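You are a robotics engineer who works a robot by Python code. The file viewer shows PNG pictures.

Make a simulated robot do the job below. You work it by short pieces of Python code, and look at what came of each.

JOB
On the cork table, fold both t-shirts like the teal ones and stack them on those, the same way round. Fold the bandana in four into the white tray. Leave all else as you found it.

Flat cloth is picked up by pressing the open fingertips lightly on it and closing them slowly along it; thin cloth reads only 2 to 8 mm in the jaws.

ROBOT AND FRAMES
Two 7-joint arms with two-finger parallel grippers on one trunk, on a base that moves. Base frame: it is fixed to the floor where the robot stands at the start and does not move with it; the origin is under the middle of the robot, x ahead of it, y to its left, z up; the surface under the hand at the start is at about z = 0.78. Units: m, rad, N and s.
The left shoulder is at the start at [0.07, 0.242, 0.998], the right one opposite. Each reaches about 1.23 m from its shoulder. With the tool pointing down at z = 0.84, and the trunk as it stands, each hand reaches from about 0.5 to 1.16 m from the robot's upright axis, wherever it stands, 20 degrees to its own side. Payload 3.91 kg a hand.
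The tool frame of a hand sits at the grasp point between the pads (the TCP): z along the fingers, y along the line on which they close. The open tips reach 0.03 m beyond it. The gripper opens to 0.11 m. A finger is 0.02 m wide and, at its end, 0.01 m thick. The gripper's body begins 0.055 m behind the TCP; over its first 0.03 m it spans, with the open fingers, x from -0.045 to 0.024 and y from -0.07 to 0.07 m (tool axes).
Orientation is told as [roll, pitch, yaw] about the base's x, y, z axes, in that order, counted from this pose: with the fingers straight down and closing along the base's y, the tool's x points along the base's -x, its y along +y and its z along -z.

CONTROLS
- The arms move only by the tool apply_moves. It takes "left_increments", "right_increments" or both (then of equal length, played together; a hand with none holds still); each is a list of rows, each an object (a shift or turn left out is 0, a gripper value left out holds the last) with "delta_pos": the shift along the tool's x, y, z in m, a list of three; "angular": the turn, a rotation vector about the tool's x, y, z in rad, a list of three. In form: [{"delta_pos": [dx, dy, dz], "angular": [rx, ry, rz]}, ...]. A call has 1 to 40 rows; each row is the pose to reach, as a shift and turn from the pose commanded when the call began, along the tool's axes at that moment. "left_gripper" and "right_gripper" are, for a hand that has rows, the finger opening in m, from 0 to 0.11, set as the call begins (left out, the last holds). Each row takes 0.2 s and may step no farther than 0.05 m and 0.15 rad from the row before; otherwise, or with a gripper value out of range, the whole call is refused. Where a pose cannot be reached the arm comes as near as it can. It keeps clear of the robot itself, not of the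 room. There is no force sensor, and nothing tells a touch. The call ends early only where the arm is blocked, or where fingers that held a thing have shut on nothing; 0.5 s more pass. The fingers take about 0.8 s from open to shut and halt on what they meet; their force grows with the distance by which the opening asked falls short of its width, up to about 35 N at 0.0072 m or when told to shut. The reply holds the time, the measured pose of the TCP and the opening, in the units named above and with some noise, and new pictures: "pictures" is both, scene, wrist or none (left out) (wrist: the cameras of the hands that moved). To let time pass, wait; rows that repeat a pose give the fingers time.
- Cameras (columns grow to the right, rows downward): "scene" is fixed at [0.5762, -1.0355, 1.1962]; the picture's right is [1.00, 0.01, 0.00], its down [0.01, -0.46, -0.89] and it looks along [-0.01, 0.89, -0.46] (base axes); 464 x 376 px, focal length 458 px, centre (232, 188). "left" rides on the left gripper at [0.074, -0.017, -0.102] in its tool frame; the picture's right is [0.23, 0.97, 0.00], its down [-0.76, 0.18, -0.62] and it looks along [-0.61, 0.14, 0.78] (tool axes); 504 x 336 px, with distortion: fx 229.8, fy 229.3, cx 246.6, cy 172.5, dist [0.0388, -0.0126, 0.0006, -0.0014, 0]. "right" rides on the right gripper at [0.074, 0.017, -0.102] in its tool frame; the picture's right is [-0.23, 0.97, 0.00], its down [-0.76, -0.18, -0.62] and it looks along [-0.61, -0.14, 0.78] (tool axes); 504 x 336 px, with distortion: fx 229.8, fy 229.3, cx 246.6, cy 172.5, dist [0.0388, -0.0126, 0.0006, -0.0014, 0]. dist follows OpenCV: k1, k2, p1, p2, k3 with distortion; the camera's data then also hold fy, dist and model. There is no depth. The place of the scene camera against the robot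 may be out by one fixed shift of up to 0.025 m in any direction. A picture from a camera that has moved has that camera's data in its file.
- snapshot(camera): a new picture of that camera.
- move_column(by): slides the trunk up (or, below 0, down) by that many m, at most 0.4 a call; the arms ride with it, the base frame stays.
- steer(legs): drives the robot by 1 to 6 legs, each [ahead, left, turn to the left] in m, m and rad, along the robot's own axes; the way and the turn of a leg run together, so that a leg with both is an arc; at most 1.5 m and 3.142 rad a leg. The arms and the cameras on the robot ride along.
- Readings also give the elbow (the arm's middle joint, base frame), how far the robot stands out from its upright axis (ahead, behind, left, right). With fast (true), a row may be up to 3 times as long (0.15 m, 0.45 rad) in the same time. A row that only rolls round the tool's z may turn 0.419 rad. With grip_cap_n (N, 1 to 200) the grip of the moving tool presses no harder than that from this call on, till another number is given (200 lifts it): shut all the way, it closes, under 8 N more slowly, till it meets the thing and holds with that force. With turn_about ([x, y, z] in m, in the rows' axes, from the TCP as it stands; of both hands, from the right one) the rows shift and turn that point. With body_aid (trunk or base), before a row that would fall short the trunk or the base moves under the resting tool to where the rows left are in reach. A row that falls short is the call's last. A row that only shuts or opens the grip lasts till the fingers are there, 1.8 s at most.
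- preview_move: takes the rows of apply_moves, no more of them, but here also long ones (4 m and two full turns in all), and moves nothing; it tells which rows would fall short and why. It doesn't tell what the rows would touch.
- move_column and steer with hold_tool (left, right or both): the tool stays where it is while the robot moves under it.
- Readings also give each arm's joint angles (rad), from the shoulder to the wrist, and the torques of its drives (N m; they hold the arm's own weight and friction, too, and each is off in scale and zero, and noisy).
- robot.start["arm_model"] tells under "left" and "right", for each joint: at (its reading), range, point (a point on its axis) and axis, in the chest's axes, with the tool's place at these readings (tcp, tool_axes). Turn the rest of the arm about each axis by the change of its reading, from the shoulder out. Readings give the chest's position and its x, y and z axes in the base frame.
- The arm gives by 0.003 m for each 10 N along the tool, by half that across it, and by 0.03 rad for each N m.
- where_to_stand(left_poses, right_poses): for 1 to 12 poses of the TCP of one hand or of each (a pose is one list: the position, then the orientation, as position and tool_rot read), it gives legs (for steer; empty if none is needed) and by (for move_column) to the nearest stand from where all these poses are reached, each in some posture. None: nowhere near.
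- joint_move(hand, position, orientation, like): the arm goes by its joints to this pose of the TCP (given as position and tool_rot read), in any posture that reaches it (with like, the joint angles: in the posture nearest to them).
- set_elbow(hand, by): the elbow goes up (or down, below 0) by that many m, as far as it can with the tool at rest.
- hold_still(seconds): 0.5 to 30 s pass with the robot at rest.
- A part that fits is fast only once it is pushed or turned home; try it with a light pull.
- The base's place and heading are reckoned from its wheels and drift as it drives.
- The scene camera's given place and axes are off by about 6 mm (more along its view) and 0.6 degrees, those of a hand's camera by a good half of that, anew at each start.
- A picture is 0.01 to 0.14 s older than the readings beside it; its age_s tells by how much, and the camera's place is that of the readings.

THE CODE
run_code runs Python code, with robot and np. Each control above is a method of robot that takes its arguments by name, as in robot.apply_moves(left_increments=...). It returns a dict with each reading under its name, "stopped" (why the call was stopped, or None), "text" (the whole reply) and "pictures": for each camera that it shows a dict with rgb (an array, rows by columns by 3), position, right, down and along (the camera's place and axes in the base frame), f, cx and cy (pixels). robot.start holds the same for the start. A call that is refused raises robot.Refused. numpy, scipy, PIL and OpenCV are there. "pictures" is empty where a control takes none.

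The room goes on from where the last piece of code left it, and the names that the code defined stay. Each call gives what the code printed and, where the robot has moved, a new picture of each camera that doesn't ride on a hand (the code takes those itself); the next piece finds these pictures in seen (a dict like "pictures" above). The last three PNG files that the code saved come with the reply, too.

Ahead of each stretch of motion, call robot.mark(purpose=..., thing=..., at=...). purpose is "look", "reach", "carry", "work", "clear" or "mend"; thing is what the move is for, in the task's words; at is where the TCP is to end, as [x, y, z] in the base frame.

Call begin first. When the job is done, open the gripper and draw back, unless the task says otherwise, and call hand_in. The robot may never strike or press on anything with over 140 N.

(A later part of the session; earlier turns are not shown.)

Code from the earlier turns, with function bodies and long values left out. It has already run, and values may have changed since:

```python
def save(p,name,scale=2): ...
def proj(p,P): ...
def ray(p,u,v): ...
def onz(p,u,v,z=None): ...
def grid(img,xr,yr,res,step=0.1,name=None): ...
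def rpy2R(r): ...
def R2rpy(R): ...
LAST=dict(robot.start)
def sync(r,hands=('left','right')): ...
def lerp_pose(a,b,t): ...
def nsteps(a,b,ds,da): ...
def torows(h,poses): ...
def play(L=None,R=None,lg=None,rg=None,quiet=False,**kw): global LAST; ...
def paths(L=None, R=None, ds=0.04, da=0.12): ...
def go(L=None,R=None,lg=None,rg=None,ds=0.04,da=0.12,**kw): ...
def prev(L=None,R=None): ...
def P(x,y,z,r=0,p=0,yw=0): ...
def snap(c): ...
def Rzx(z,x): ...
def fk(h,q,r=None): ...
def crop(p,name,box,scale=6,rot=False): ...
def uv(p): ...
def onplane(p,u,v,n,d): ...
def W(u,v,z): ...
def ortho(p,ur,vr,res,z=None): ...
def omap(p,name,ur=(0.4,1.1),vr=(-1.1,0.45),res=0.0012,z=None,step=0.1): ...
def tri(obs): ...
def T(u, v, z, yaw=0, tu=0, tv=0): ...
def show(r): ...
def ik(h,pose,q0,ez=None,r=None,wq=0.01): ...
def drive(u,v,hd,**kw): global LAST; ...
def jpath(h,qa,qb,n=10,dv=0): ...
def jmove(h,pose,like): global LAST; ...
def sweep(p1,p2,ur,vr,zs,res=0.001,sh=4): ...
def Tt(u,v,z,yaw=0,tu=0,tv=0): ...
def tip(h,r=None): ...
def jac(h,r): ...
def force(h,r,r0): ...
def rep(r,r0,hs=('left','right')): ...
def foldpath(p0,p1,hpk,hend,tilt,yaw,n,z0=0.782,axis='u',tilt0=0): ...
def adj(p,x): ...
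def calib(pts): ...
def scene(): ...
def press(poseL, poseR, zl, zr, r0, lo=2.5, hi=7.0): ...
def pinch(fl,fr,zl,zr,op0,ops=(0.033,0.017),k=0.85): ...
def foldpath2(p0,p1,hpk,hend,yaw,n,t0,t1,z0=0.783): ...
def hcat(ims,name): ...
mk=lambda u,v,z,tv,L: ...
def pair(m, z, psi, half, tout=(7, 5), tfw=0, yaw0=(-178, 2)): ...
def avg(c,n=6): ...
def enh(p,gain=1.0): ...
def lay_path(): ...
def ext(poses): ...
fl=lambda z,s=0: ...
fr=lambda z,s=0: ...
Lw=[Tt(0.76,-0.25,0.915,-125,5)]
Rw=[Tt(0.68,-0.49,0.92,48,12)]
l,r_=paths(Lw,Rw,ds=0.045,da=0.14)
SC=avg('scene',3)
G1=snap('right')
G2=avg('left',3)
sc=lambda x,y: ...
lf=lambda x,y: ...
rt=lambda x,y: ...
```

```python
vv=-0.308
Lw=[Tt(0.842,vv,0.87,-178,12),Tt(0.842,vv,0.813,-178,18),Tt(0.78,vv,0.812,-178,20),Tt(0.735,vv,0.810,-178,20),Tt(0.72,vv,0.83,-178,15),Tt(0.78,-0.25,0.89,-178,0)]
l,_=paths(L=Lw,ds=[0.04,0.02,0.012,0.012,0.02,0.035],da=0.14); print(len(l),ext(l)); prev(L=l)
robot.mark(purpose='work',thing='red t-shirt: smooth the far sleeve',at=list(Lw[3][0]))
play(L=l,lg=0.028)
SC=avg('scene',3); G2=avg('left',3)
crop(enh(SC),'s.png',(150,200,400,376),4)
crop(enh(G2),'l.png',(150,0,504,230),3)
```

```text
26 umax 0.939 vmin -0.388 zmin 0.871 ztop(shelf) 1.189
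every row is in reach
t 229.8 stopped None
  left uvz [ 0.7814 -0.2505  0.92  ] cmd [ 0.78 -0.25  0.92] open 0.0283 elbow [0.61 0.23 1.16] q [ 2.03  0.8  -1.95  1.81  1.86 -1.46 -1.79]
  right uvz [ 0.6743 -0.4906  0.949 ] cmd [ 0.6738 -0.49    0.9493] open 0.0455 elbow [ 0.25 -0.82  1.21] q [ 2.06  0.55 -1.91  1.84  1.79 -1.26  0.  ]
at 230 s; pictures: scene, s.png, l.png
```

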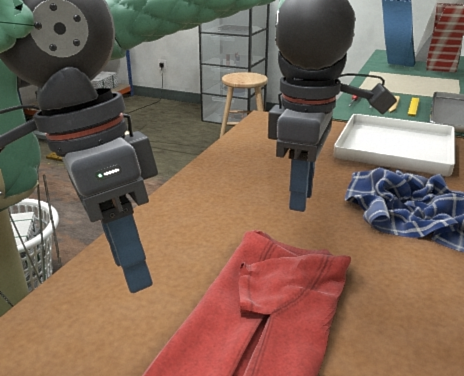

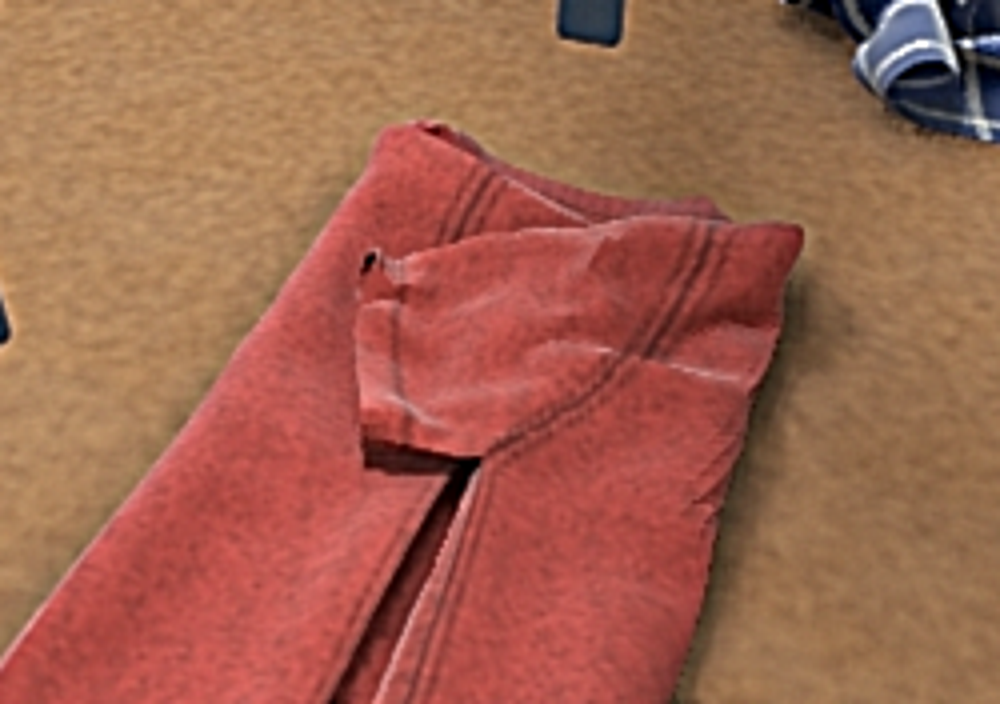

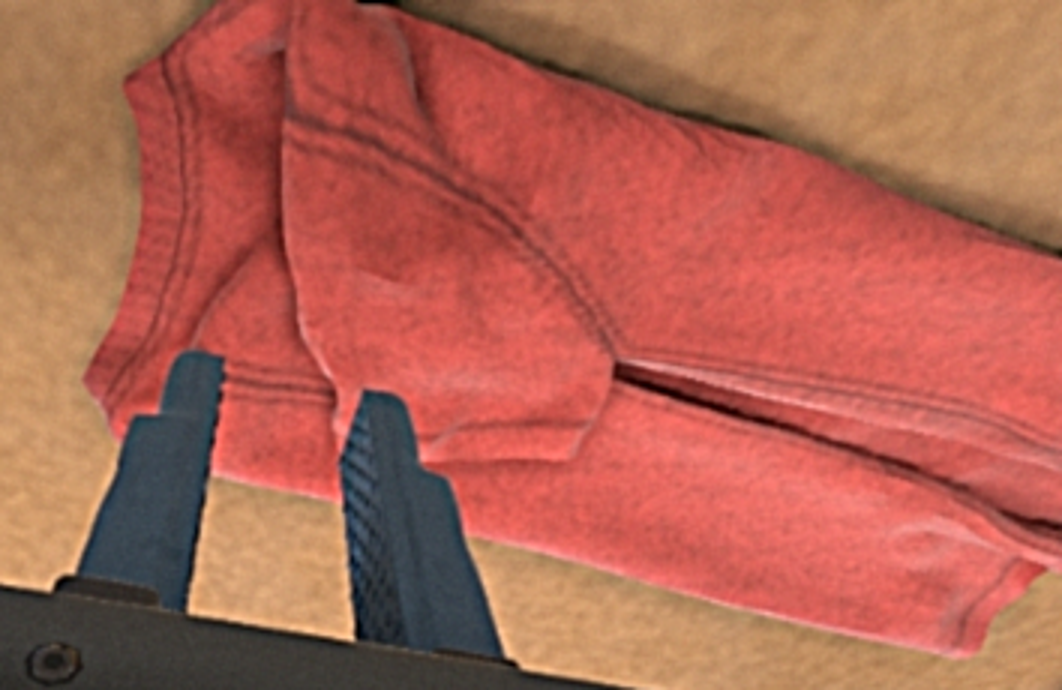

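```python
Lw=[Tt(0.845,-0.225,0.87,-181,-5)]; Rw=[Tt(0.69,-0.22,0.87,-1,7)]
l,r_=paths(Lw,Rw,ds=0.04,da=0.14); prev(l,r_)
robot.mark(purpose='reach',thing='red t-shirt shoulders',at=list(W(0.84,-0.225,0.815)))
play(l,r_,lg=0.05,rg=0.05)
G1=avg('right',3); G2=avg('left',3)
a=omap(enh(G1,1.2),None,ur=(0.65,0.9),vr=(-0.38,-0.15),res=0.0004,step=0.02,z=0.792)
b=omap(enh(G2),None,ur=(0.65,0.9),vr=(-0.38,-0.15),res=0.0004,step=0.02,z=0.792)
hcat([b,a],'o.png'); save(G1,'r.png'); save(G2,'l.png')
```

```text
every row is in reach
t 232.4 stopped None
  left uvz [ 0.8488 -0.225   0.8995] cmd [ 0.8476 -0.225   0.8999] open 0.0504 elbow [0.62 0.22 1.14] q [ 1.96  0.8  -1.95  1.64  1.91 -1.5  -2.  ]
  right uvz [ 0.6869 -0.2202  0.898 ] cmd [ 0.6863 -0.22    0.8998] open 0.0504 elbow [ 0.4  -0.62  1.24] q [ 2.06  0.1  -1.91  1.72  1.9  -1.19  1.13]
at 232 s; pictures: scene, o.png, r.png, l.png
```

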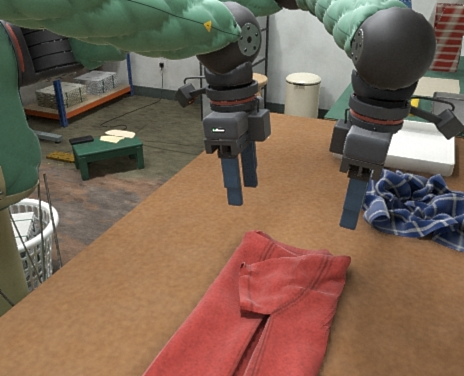

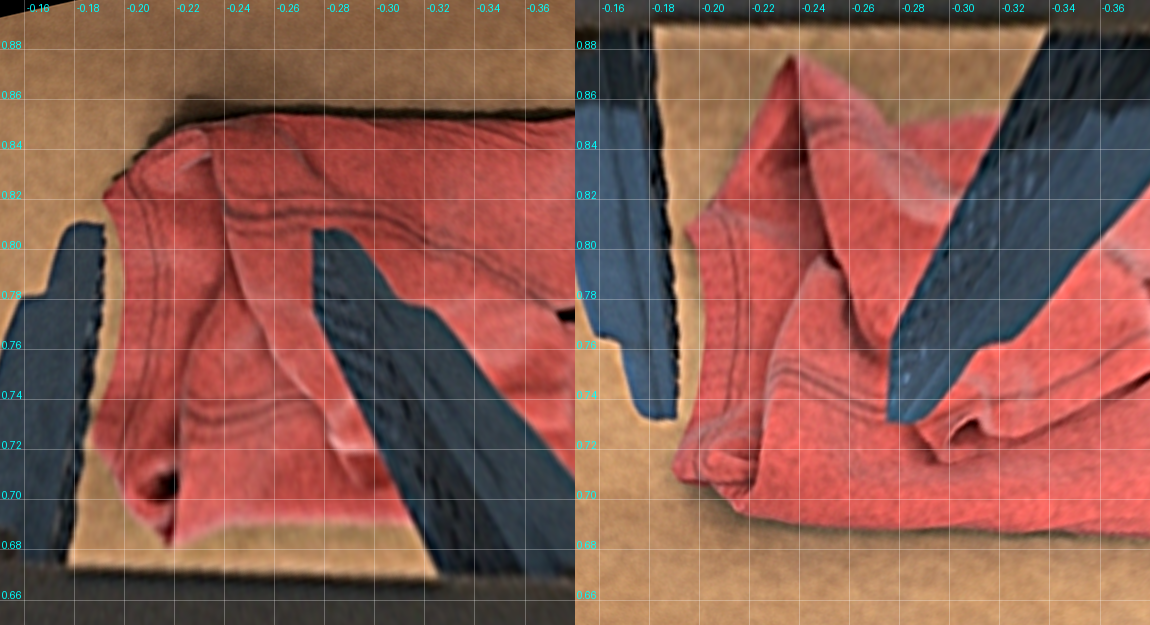

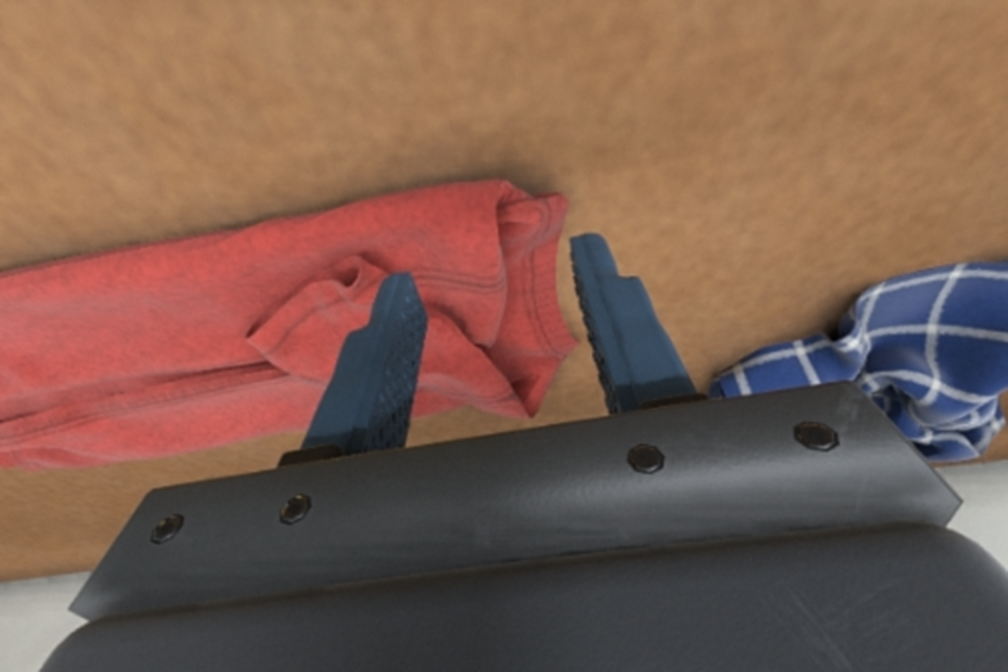

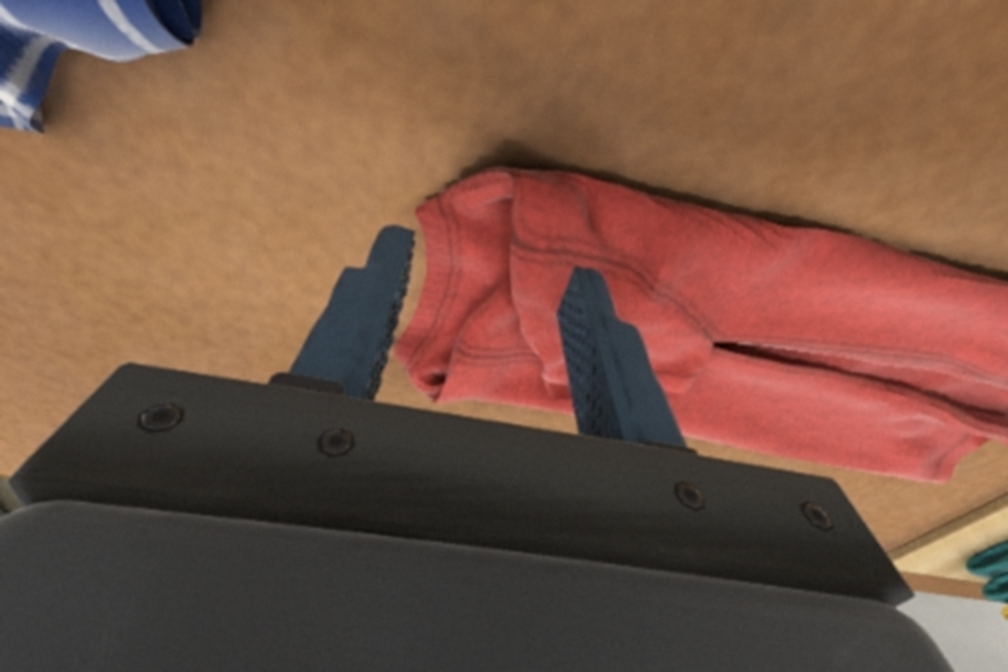

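```python
gl=(0.840,-0.228); gr=(0.7015,-0.218)
fl=lambda z,s=0: Tt(gl[0],gl[1]-s,z,-182,-5,-3)
fr=lambda z,s=0: Tt(gr[0],gr[1]-s,z,-2,5,-3)
l,r_=paths([fl(0.83),fl(0.80)],[fr(0.83),fr(0.80)],ds=[0.03,0.012])
r0=play(l,r_,quiet=True)
zl,zr=press(fl,fr,0.7815,0.7835,r0)
s=pinch(fl,fr,zl,zr,0.05)
Lp=foldpath2((gl[0],gl[1]-s),(0.828,-0.572),0.13,0.034,-182,20,(-5,-3),(-5,28))
Rp=foldpath2((gr[0],gr[1]-s),(0.686,-0.574),0.13,0.034,-2,20,(5,-3),(5,28))
prev(Lp,Rp)
robot.mark(purpose='work',thing='red t-shirt: fold in half',at=list(Lp[-1][0]))
if min(LAST['left_opening'],LAST['right_opening'])>0.002: play(Lp[:6],Rp[:6])
SC=scene(); save(SC,'s.png')
```

```text
left tip [ 0.8421 -0.2291  0.7837] lag [ 2.1 -1.1  2.2] F [ 0.3 -0.7  4.2] open 0.0504 [37.6 -5.4 11.7 -4.2]
right tip [ 0.7021 -0.2189  0.7835] lag [ 0.6 -0.9 -0. ] F [ 0.4 -0.8  3.5] open 0.0504 [46.1  6.  14.6 -6.8]
open 0.0073 0.0084 None
every row is in reach
t 239.6 stopped None
  left uvz [ 0.8411 -0.3293  0.9267] cmd [ 0.8397 -0.3269  0.9261] open 0.0038 elbow [0.64 0.12 1.16] q [ 1.96  0.61 -1.92  1.52  1.95 -1.55 -1.95]
  right uvz [ 0.6952 -0.3219  0.9253] cmd [ 0.6952 -0.3197  0.9261] open 0.0053 elbow [ 0.35 -0.7   1.23] q [ 2.05  0.26 -1.91  1.73  1.96 -1.22  0.99]
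at 240 s; pictures: scene, s.png
```

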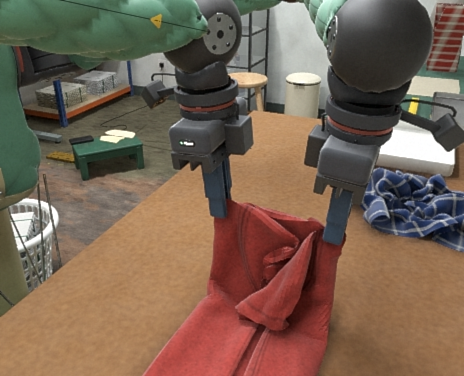

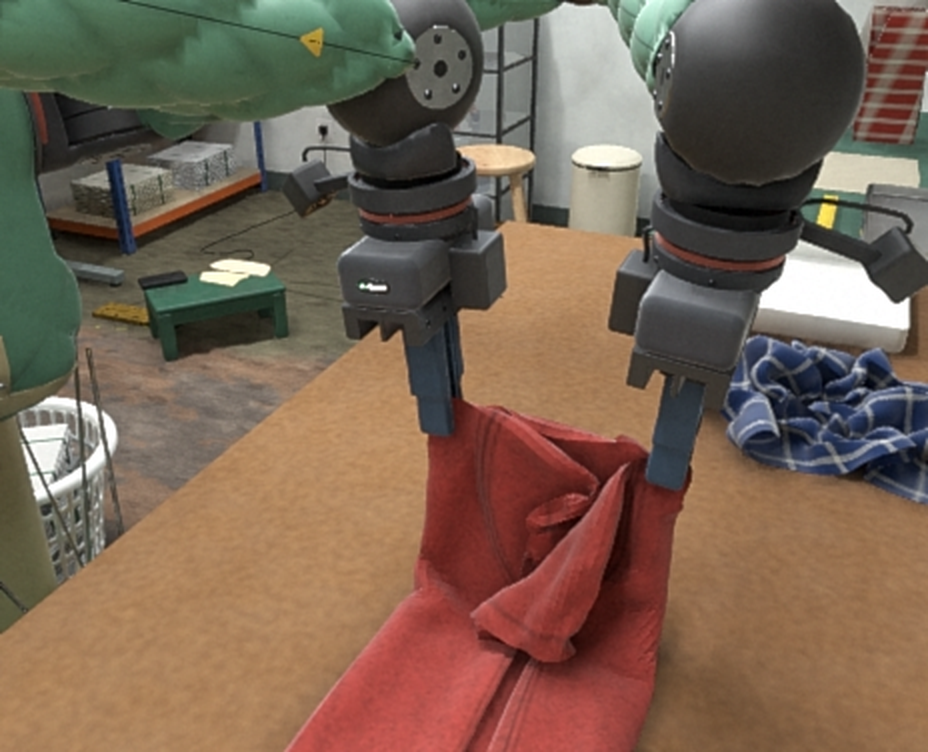

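```python
play(Lp[6:],Rp[6:])
G1=snap('right'); G2=snap('left')
a=omap(G1,None,ur=(0.6,0.9),vr=(-0.7,-0.35),res=0.0006,step=0.02,z=0.795)
b=omap(G2,None,ur=(0.6,0.9),vr=(-0.7,-0.35),res=0.0006,step=0.02,z=0.795)
hcat([a,b],'o.png'); save(G1,'r.png'); save(G2,'l.png')
```

```text
t 244.3 stopped None
  left uvz [ 0.8316 -0.5903  0.8443] cmd [ 0.8305 -0.5861  0.8434] open 0.0038 elbow [ 0.6  -0.24  1.09] q [ 1.79 -0.07 -2.05  0.78  1.95 -1.86 -2.04]
  right uvz [ 0.6845 -0.5901  0.8425] cmd [ 0.6835 -0.5881  0.8434] open 0.0053 elbow [ 0.21 -0.89  1.08] q [ 1.79  0.73 -1.83  1.68  2.11 -1.14  0.46]
at 244 s; pictures: scene, o.png, r.png, l.png
```

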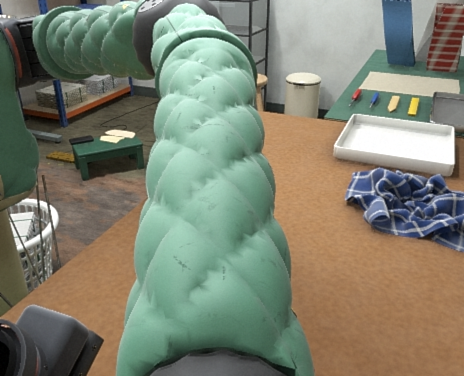

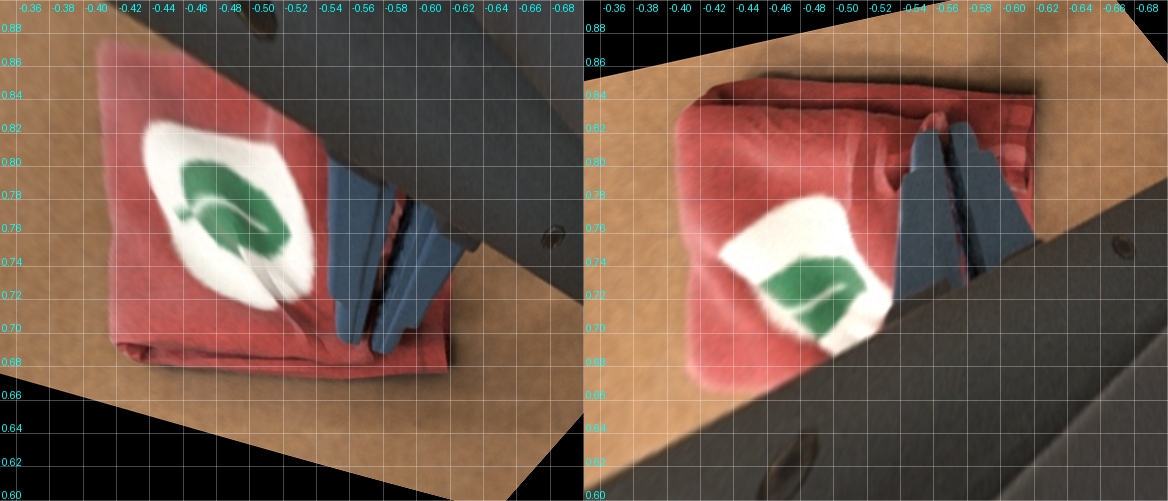

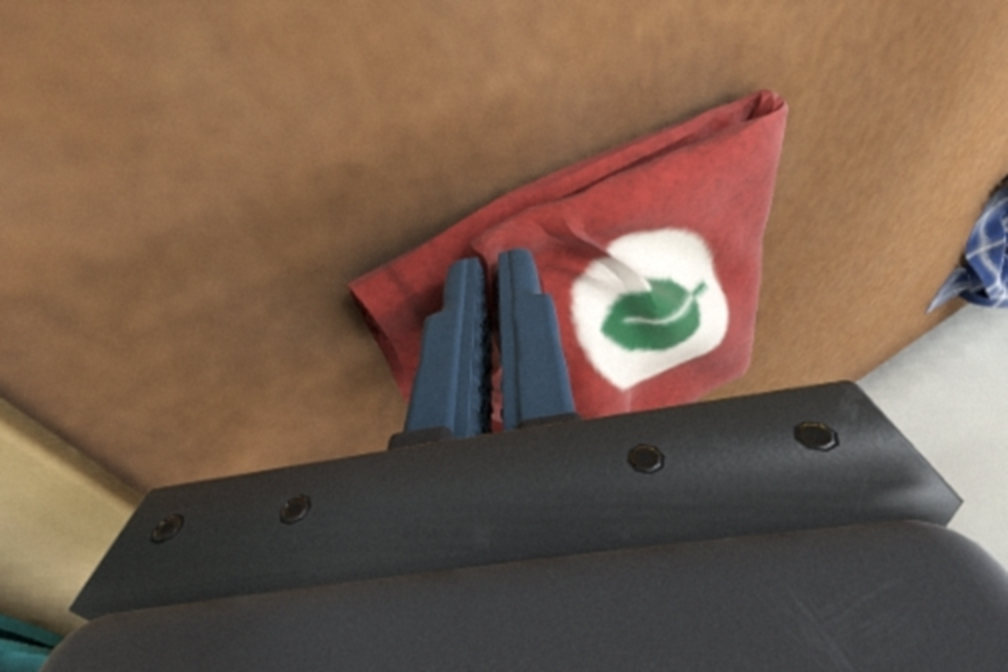

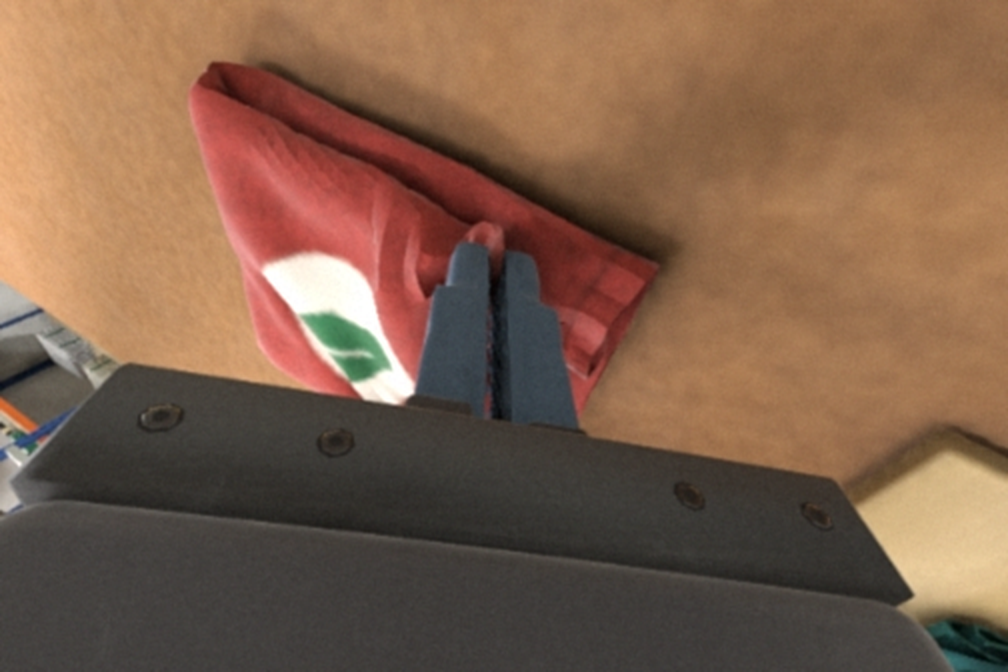

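```python
mk=lambda u,v,z,tv,L: Tt(u,v,z,-182 if L else -2,-5 if L else 5,tv)
play([mk(0.832,-0.588,0.814,28,1)],[mk(0.685,-0.586,0.813,28,0)],quiet=True)
robot.mark(purpose='clear',thing='red t-shirt',at=list(W(0.83,-0.63,0.89)))
seq=[(0,0.814,28),(0,0.813,28),(-0.014,0.813,28),(-0.032,0.820,24),(-0.044,0.84,16),(-0.044,0.86,8),(-0.032,0.865,2)]
Lp=[mk(0.832,-0.588+a,z,t,1) for a,z,t in seq]; Rp=[mk(0.685,-0.586+a,z,t,0) for a,z,t in seq]
print(ext(Lp),ext(Rp))
play(Lp,Rp,lg=0.035,rg=0.035)
G1=snap('right'); G2=snap('left')
save(G1,'r.png'); save(G2,'l.png')
a=omap(enh(G1),None,ur=(0.6,0.9),vr=(-0.7,-0.35),res=0.0006,step=0.02,z=0.797)
b=omap(enh(G2),None,ur=(0.6,0.9),vr=(-0.7,-0.35),res=0.0006,step=0.02,z=0.797)
hcat([a,b],'o.png')
```

```text
umax 0.969 vmin -0.771 zmin 0.848 ztop(shelf) 1.146 umax 0.732 vmin -0.769 zmin 0.849 ztop(shelf) 1.146
t 248.1 stopped None
  left uvz [ 0.8359 -0.6203  0.896 ] cmd [ 0.8346 -0.621   0.8949] open 0.0347 elbow [ 0.63 -0.17  1.12] q [ 1.82  0.08 -1.88  0.94  2.01 -1.55 -1.98]
  right uvz [ 0.6832 -0.618   0.8951] cmd [ 0.6824 -0.619   0.8949] open 0.0353 elbow [ 0.22 -0.86  1.17] q [ 1.99  0.66 -1.96  1.72  1.85 -1.3   0.63]
at 248 s; pictures: scene, r.png, l.png, o.png
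```

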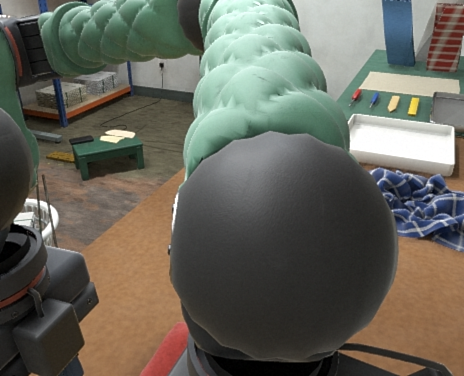

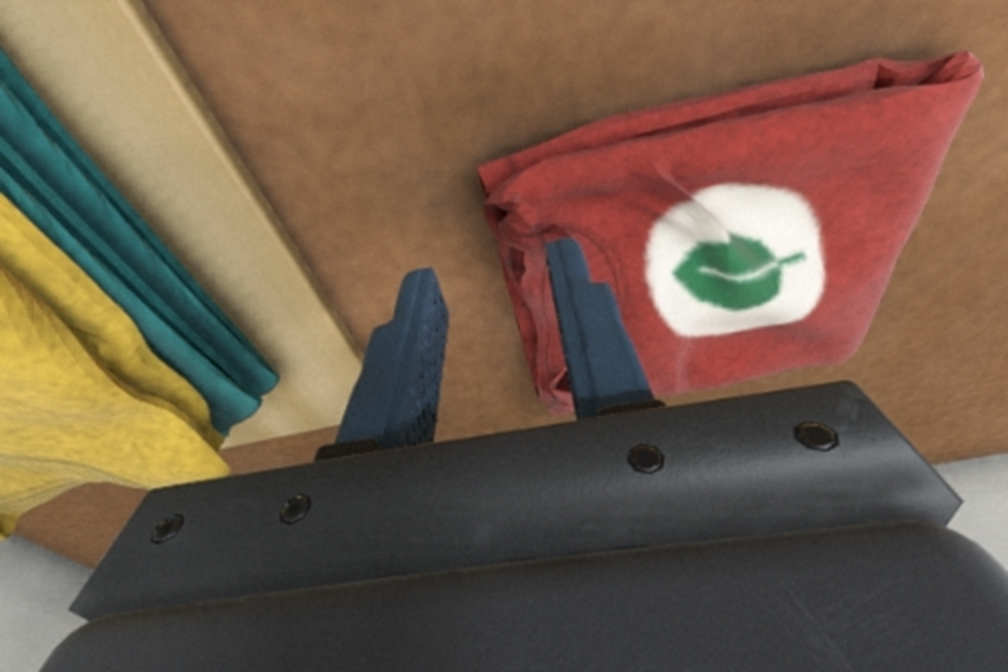

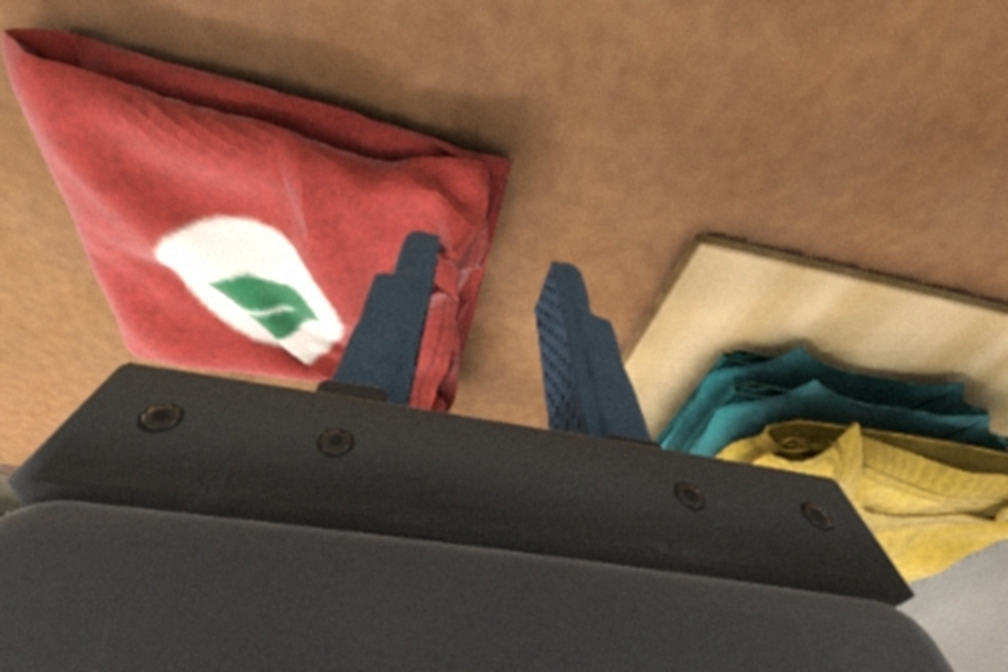

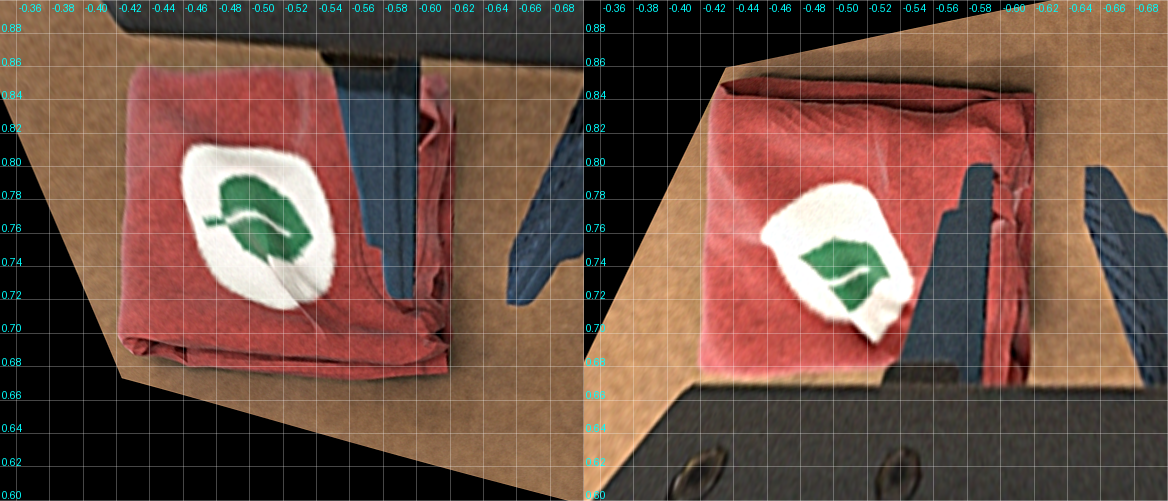

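```python
gl=(0.827,-0.602); gr=(0.695,-0.600)
fl=lambda z,s=0: Tt(gl[0],gl[1]+s,z,-182,-7,5)
fr=lambda z,s=0: Tt(gr[0],gr[1]+s,z,-2,5,5)
l,r_=paths([fl(0.835),fl(0.805)],[fr(0.835),fr(0.805)],ds=[0.03,0.012])
robot.mark(purpose='reach',thing='folded red t-shirt',at=list(fl(0.787)[0]))
r0=play(l,r_,lg=0.05,rg=0.05,quiet=True)
zl,zr=press(fl,fr,0.783,0.7845,r0,lo=3.5)
s=pinch(fl,fr,zl,zr,0.05,ops=(0.035,0.02))
m0=np.array([0.761,-0.601+s])
wp=[pair(m0+[0,0.008],0.81,-1,0.066,tfw=2),pair(m0+[0,0.04],0.87,-1,0.0675,tfw=0),pair(m0+[0,0.08],0.95,-1,0.0675,tfw=0)]
l,r_=paths([w[0] for w in wp],[w[1] for w in wp],ds=[0.012,0.02,0.025]); prev(l,r_)
robot.mark(purpose='carry',thing='folded red t-shirt',at=list(W(0.72,-0.85,0.91)))
play(l,r_)
SC=scene(); G1=snap('right'); G2=snap('left')
save(SC,'s.png');save(G1,'r.png'); save(G2,'l.png')
```

```text
left tip [ 0.8287 -0.6035  0.7859] lag [ 1.7 -1.5  2.9] F [-3.6  5.5  7.3] open 0.05 [48.6  0.6  8.4 -5.3]
right tip [ 0.696  -0.6014  0.7863] lag [ 1.  -1.4  1.8] F [-0.2  0.7  4.6] open 0.05 [46.2 -3.6 15.9 -5. ]
open 0.0063 0.0059 None
every row is in reach
t 257.0 stopped None
  left uvz [ 0.8342 -0.5027  0.9795] cmd [ 0.8321 -0.5027  0.9798] open 0.0063 elbow [ 0.65 -0.04  1.17] q [ 1.93  0.31 -1.84  1.2   2.06 -1.59 -1.93]
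  right uvz [ 0.6923 -0.5008  0.9795] cmd [ 0.6909 -0.5002  0.9799] open 0.0059 elbow [ 0.27 -0.8   1.22] q [ 2.08  0.5  -1.9   1.71  1.93 -1.38  0.75]
at 257 s; pictures: scene, s.png, r.png, l.png
```

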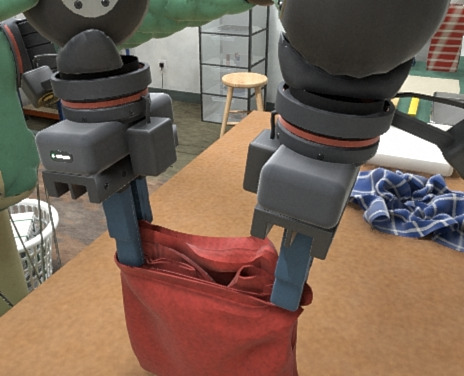

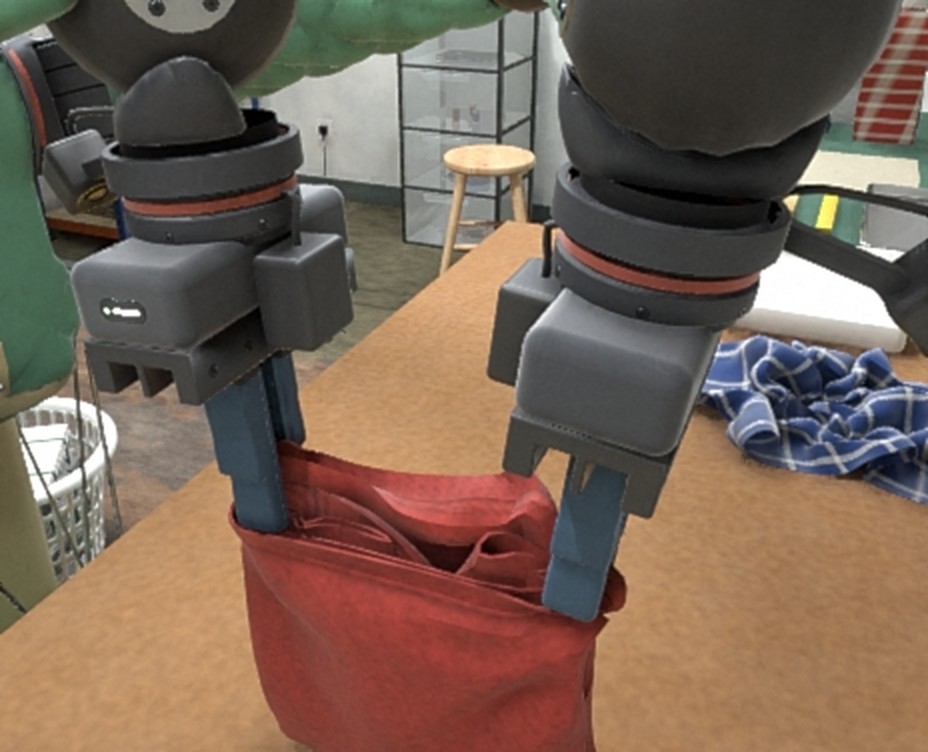

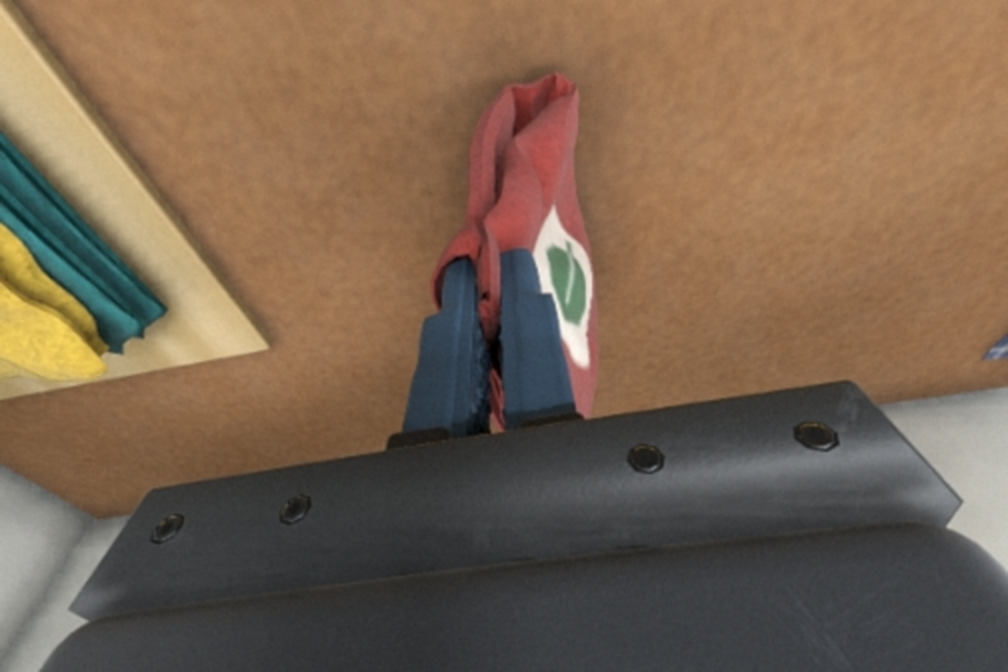

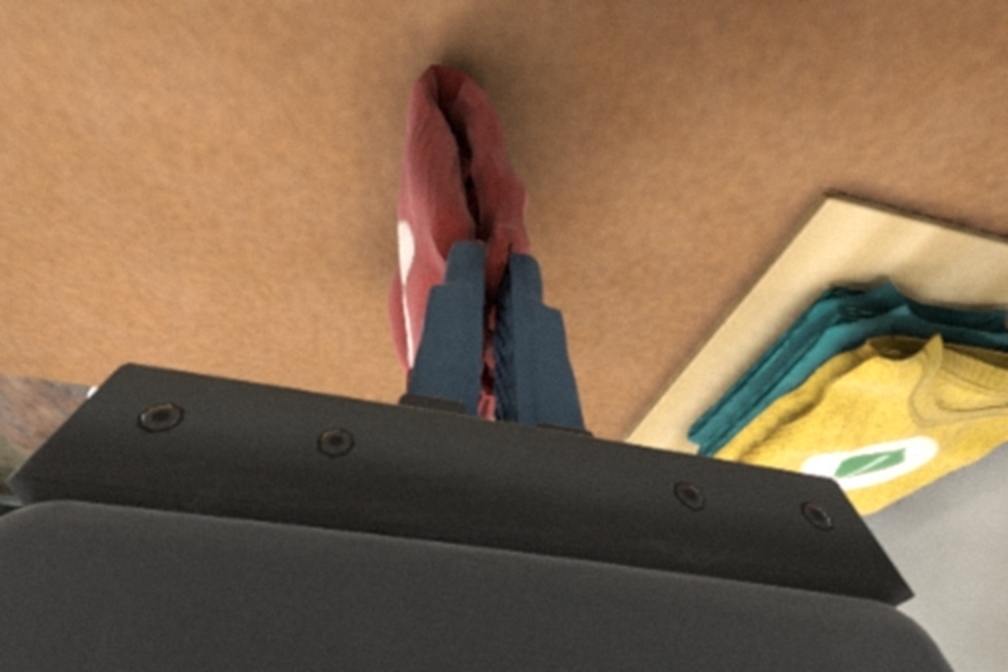

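```python
wp=[pair((0.745,-0.53),1.01,10,0.0675,(8,5)),pair((0.665,-0.66),1.06,50,0.0675,(11,3)),pair((0.585,-0.80),1.062,82,0.0675,(14,1)),pair((0.575,-0.845),1.052,89,0.0675,(14,0))]
l,r_=paths([w[0] for w in wp],[w[1] for w in wp],ds=0.028,da=0.1); print(len(l),ext(l),ext(r_)); prev(l,r_)
play(l,r_)
G1=snap('right'); G2=snap('left')
save(G1,'r.png'); save(G2,'l.png')
a=omap(G1,None,ur=(0.5,0.85),vr=(-1.0,-0.65),res=0.0006,step=0.02,z=0.853)
b=omap(G2,None,ur=(0.5,0.85),vr=(-1.0,-0.65),res=0.0006,step=0.02,z=0.853)
hcat([a,b],'o.png')
```

```text
20 umax 0.965 vmin -0.809 zmin 1.050 ztop(shelf) 1.338 umax 0.737 vmin -1.038 zmin 1.052 ztop(shelf) 1.310
every row is in reach
t 264.0 stopped None
  left uvz [ 0.5778 -0.7712  1.08  ] cmd [ 0.5763 -0.7703  1.0811] open 0.0059 elbow [ 0.51 -0.22  1.3 ] q [ 2.2  -0.09 -1.94  1.2   2.32 -1.21 -0.08]
  right uvz [ 0.5746 -0.9137  1.0818] cmd [ 0.5738 -0.9125  1.082 ] open 0.0059 elbow [ 0.08 -0.92  1.16] q [ 2.07  0.94 -1.77  1.45  1.82 -1.8  -1.43]
at 264 s; pictures: scene, r.png, l.png, o.png
```

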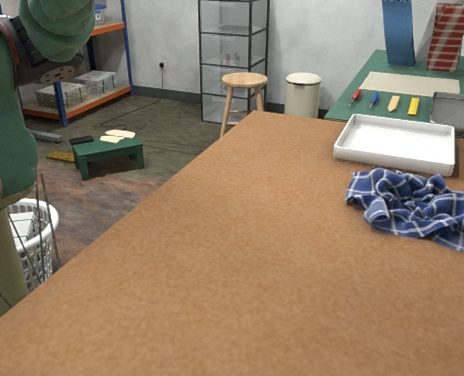

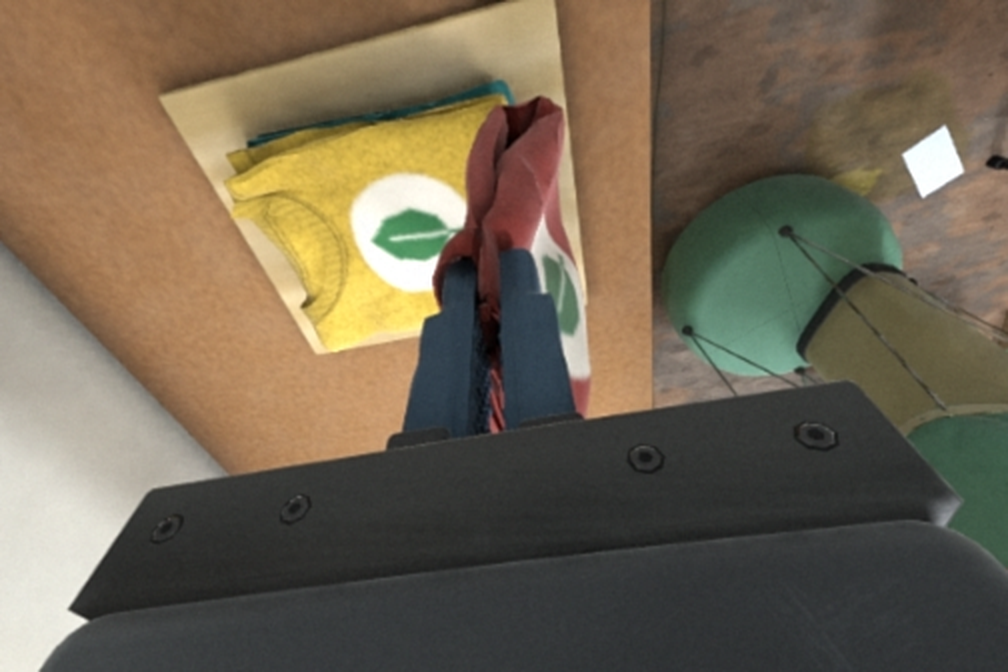

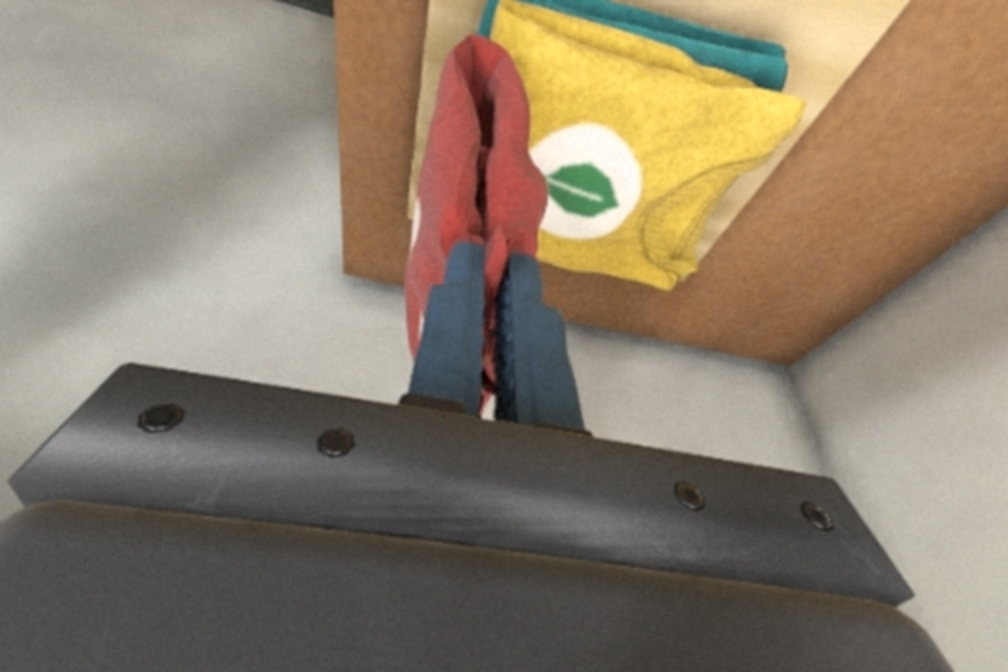

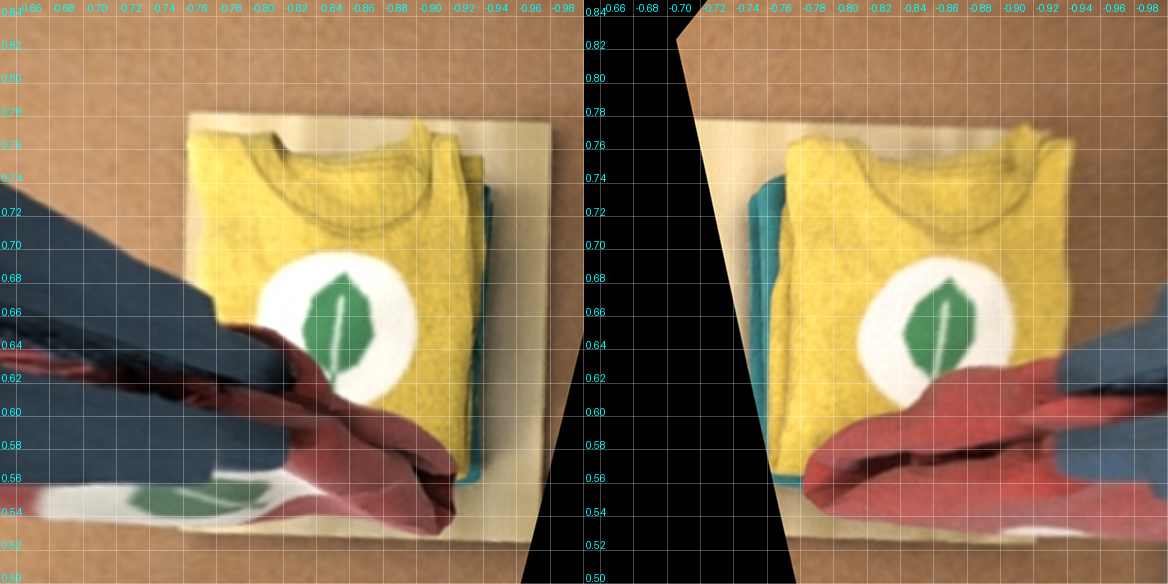

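```python
vm=-0.846
seq=[(0.592,1.025,0),(0.602,1.005,-2),(0.624,0.980,-6),(0.657,0.947,-12),(0.692,0.912,-18),(0.720,0.885,-22)]
wp=[pair((u,vm),z,89,0.0675,(14-3*i/5,0),tfw=-t) for i,(u,z,t) in enumerate(seq)]
l,r_=paths([w[0] for w in wp],[w[1] for w in wp],ds=0.016,da=0.1); print(len(l)); prev(l,r_)
play(l,r_)
G1=snap('right'); G2=snap('left')
save(G1,'r.png'); save(G2,'l.png')
a=omap(G1,None,ur=(0.5,0.85),vr=(-1.0,-0.65),res=0.0006,step=0.02,z=0.865)
b=omap(G2,None,ur=(0.5,0.85),vr=(-1.0,-0.65),res=0.0006,step=0.02,z=0.865)
hcat([a,b],'o.png')
```

```text
18
every row is in reach
t 269.7 stopped None
  left uvz [ 0.7344 -0.7747  0.9118] cmd [ 0.7324 -0.7731  0.9123] open 0.0059 elbow [ 0.57 -0.28  1.1 ] q [ 1.78 -0.16 -1.86  0.66  2.37 -1.52 -0.43]
  right uvz [ 0.7313 -0.9147  0.9126] cmd [ 0.7301 -0.9137  0.9128] open 0.0059 elbow [ 0.3  -0.83  1.1 ] q [ 1.81  0.54 -1.89  0.88  1.81 -1.92 -1.64]
at 270 s; pictures: scene, r.png, l.png, o.png
```

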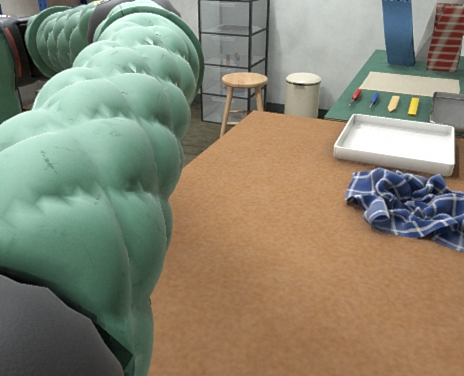

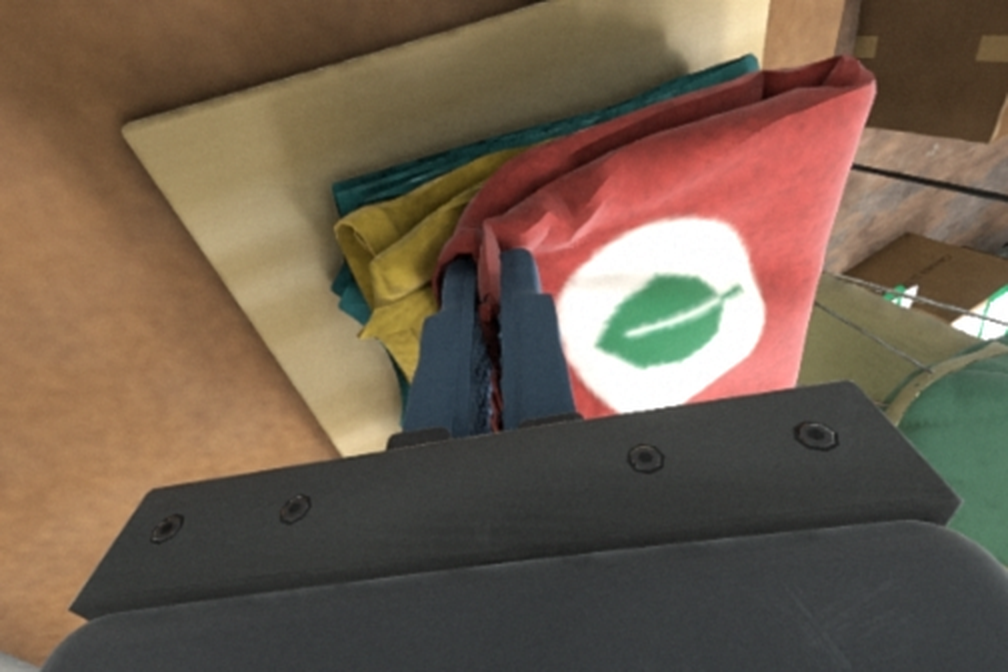

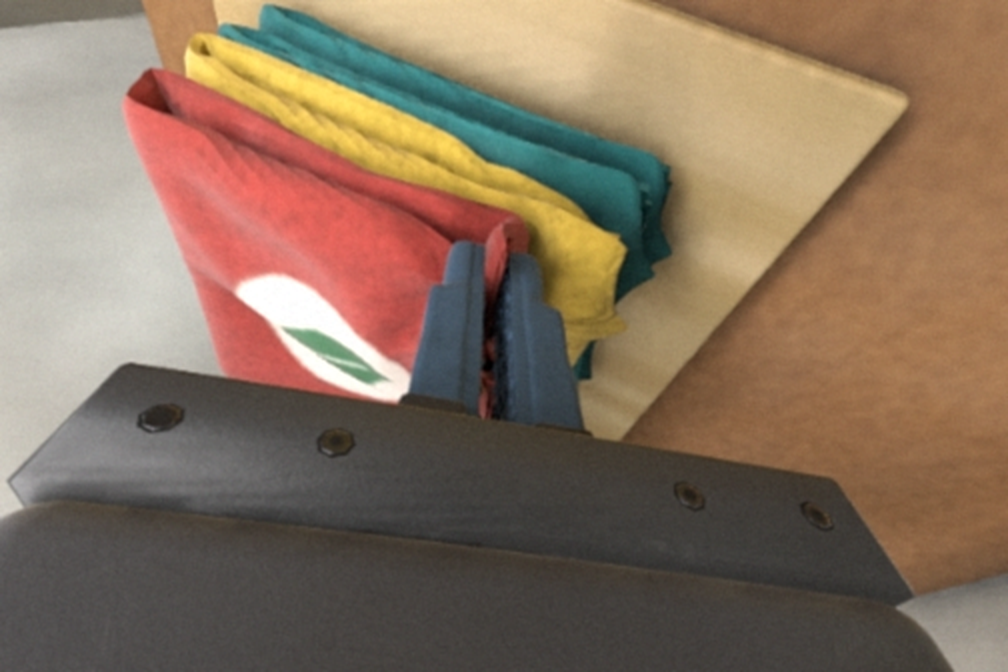

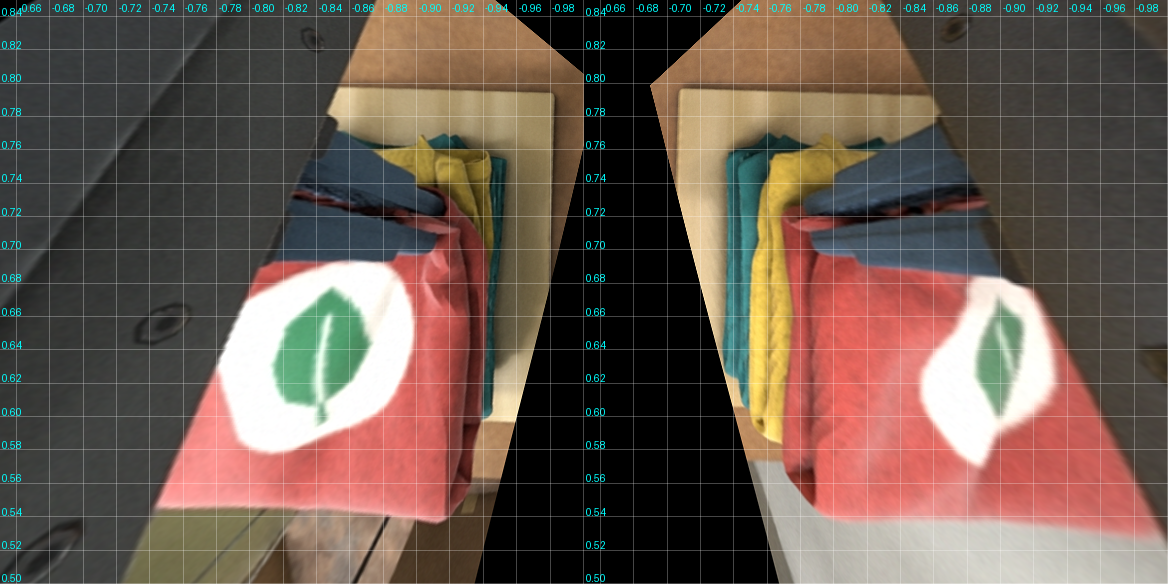

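```python
w=pair((0.725,vm+0.002),0.881,89,0.069,(11,0),tfw=22)
play([w[0]],[w[1]],quiet=True)
robot.mark(purpose='clear',thing='folded red t-shirt',at=list(W(0.74,-0.83,1.02)))
seq=[(0.727,0.881,22),(0.729,0.881,22),(0.743,0.882,22),(0.761,0.888,20),(0.776,0.905,14),(0.776,0.935,8),(0.76,0.965,2),(0.735,0.995,0)]
wp=[pair((u,vm+0.002+0.003*i*(i>3)),z,89,0.069,(11+i,0),tfw=t) for i,(u,z,t) in enumerate(seq)]
l=[w[0] for w in wp]; r_=[w[1] for w in wp]; prev(l,r_)
play(l,r_,lg=0.03,rg=0.03)
G1=avg('right',3); G2=avg('left',3)
save(G1,'r.png'); save(G2,'l.png')
a=omap(G1,None,ur=(0.5,0.85),vr=(-1.0,-0.65),res=0.0006,step=0.02,z=0.875)
b=omap(G2,None,ur=(0.5,0.85),vr=(-1.0,-0.65),res=0.0006,step=0.02,z=0.875)
hcat([a,b],'o.png')
```

```text
every row is in reach
t 273.2 stopped None
  left uvz [ 0.7384 -0.7461  1.0224] cmd [ 0.7364 -0.7447  1.0235] open 0.0301 elbow [ 0.58 -0.2   1.22] q [ 2.02 -0.02 -1.93  1.02  2.22 -1.21 -0.28]
  right uvz [ 0.7329 -0.8919  1.0281] cmd [ 0.7338 -0.892   1.025 ] open 0.0297 elbow [ 0.23 -0.86  1.15] q [ 1.95  0.66 -1.8   1.1   1.82 -1.7  -1.52]
at 273 s; pictures: scene, r.png, l.png, o.png
```

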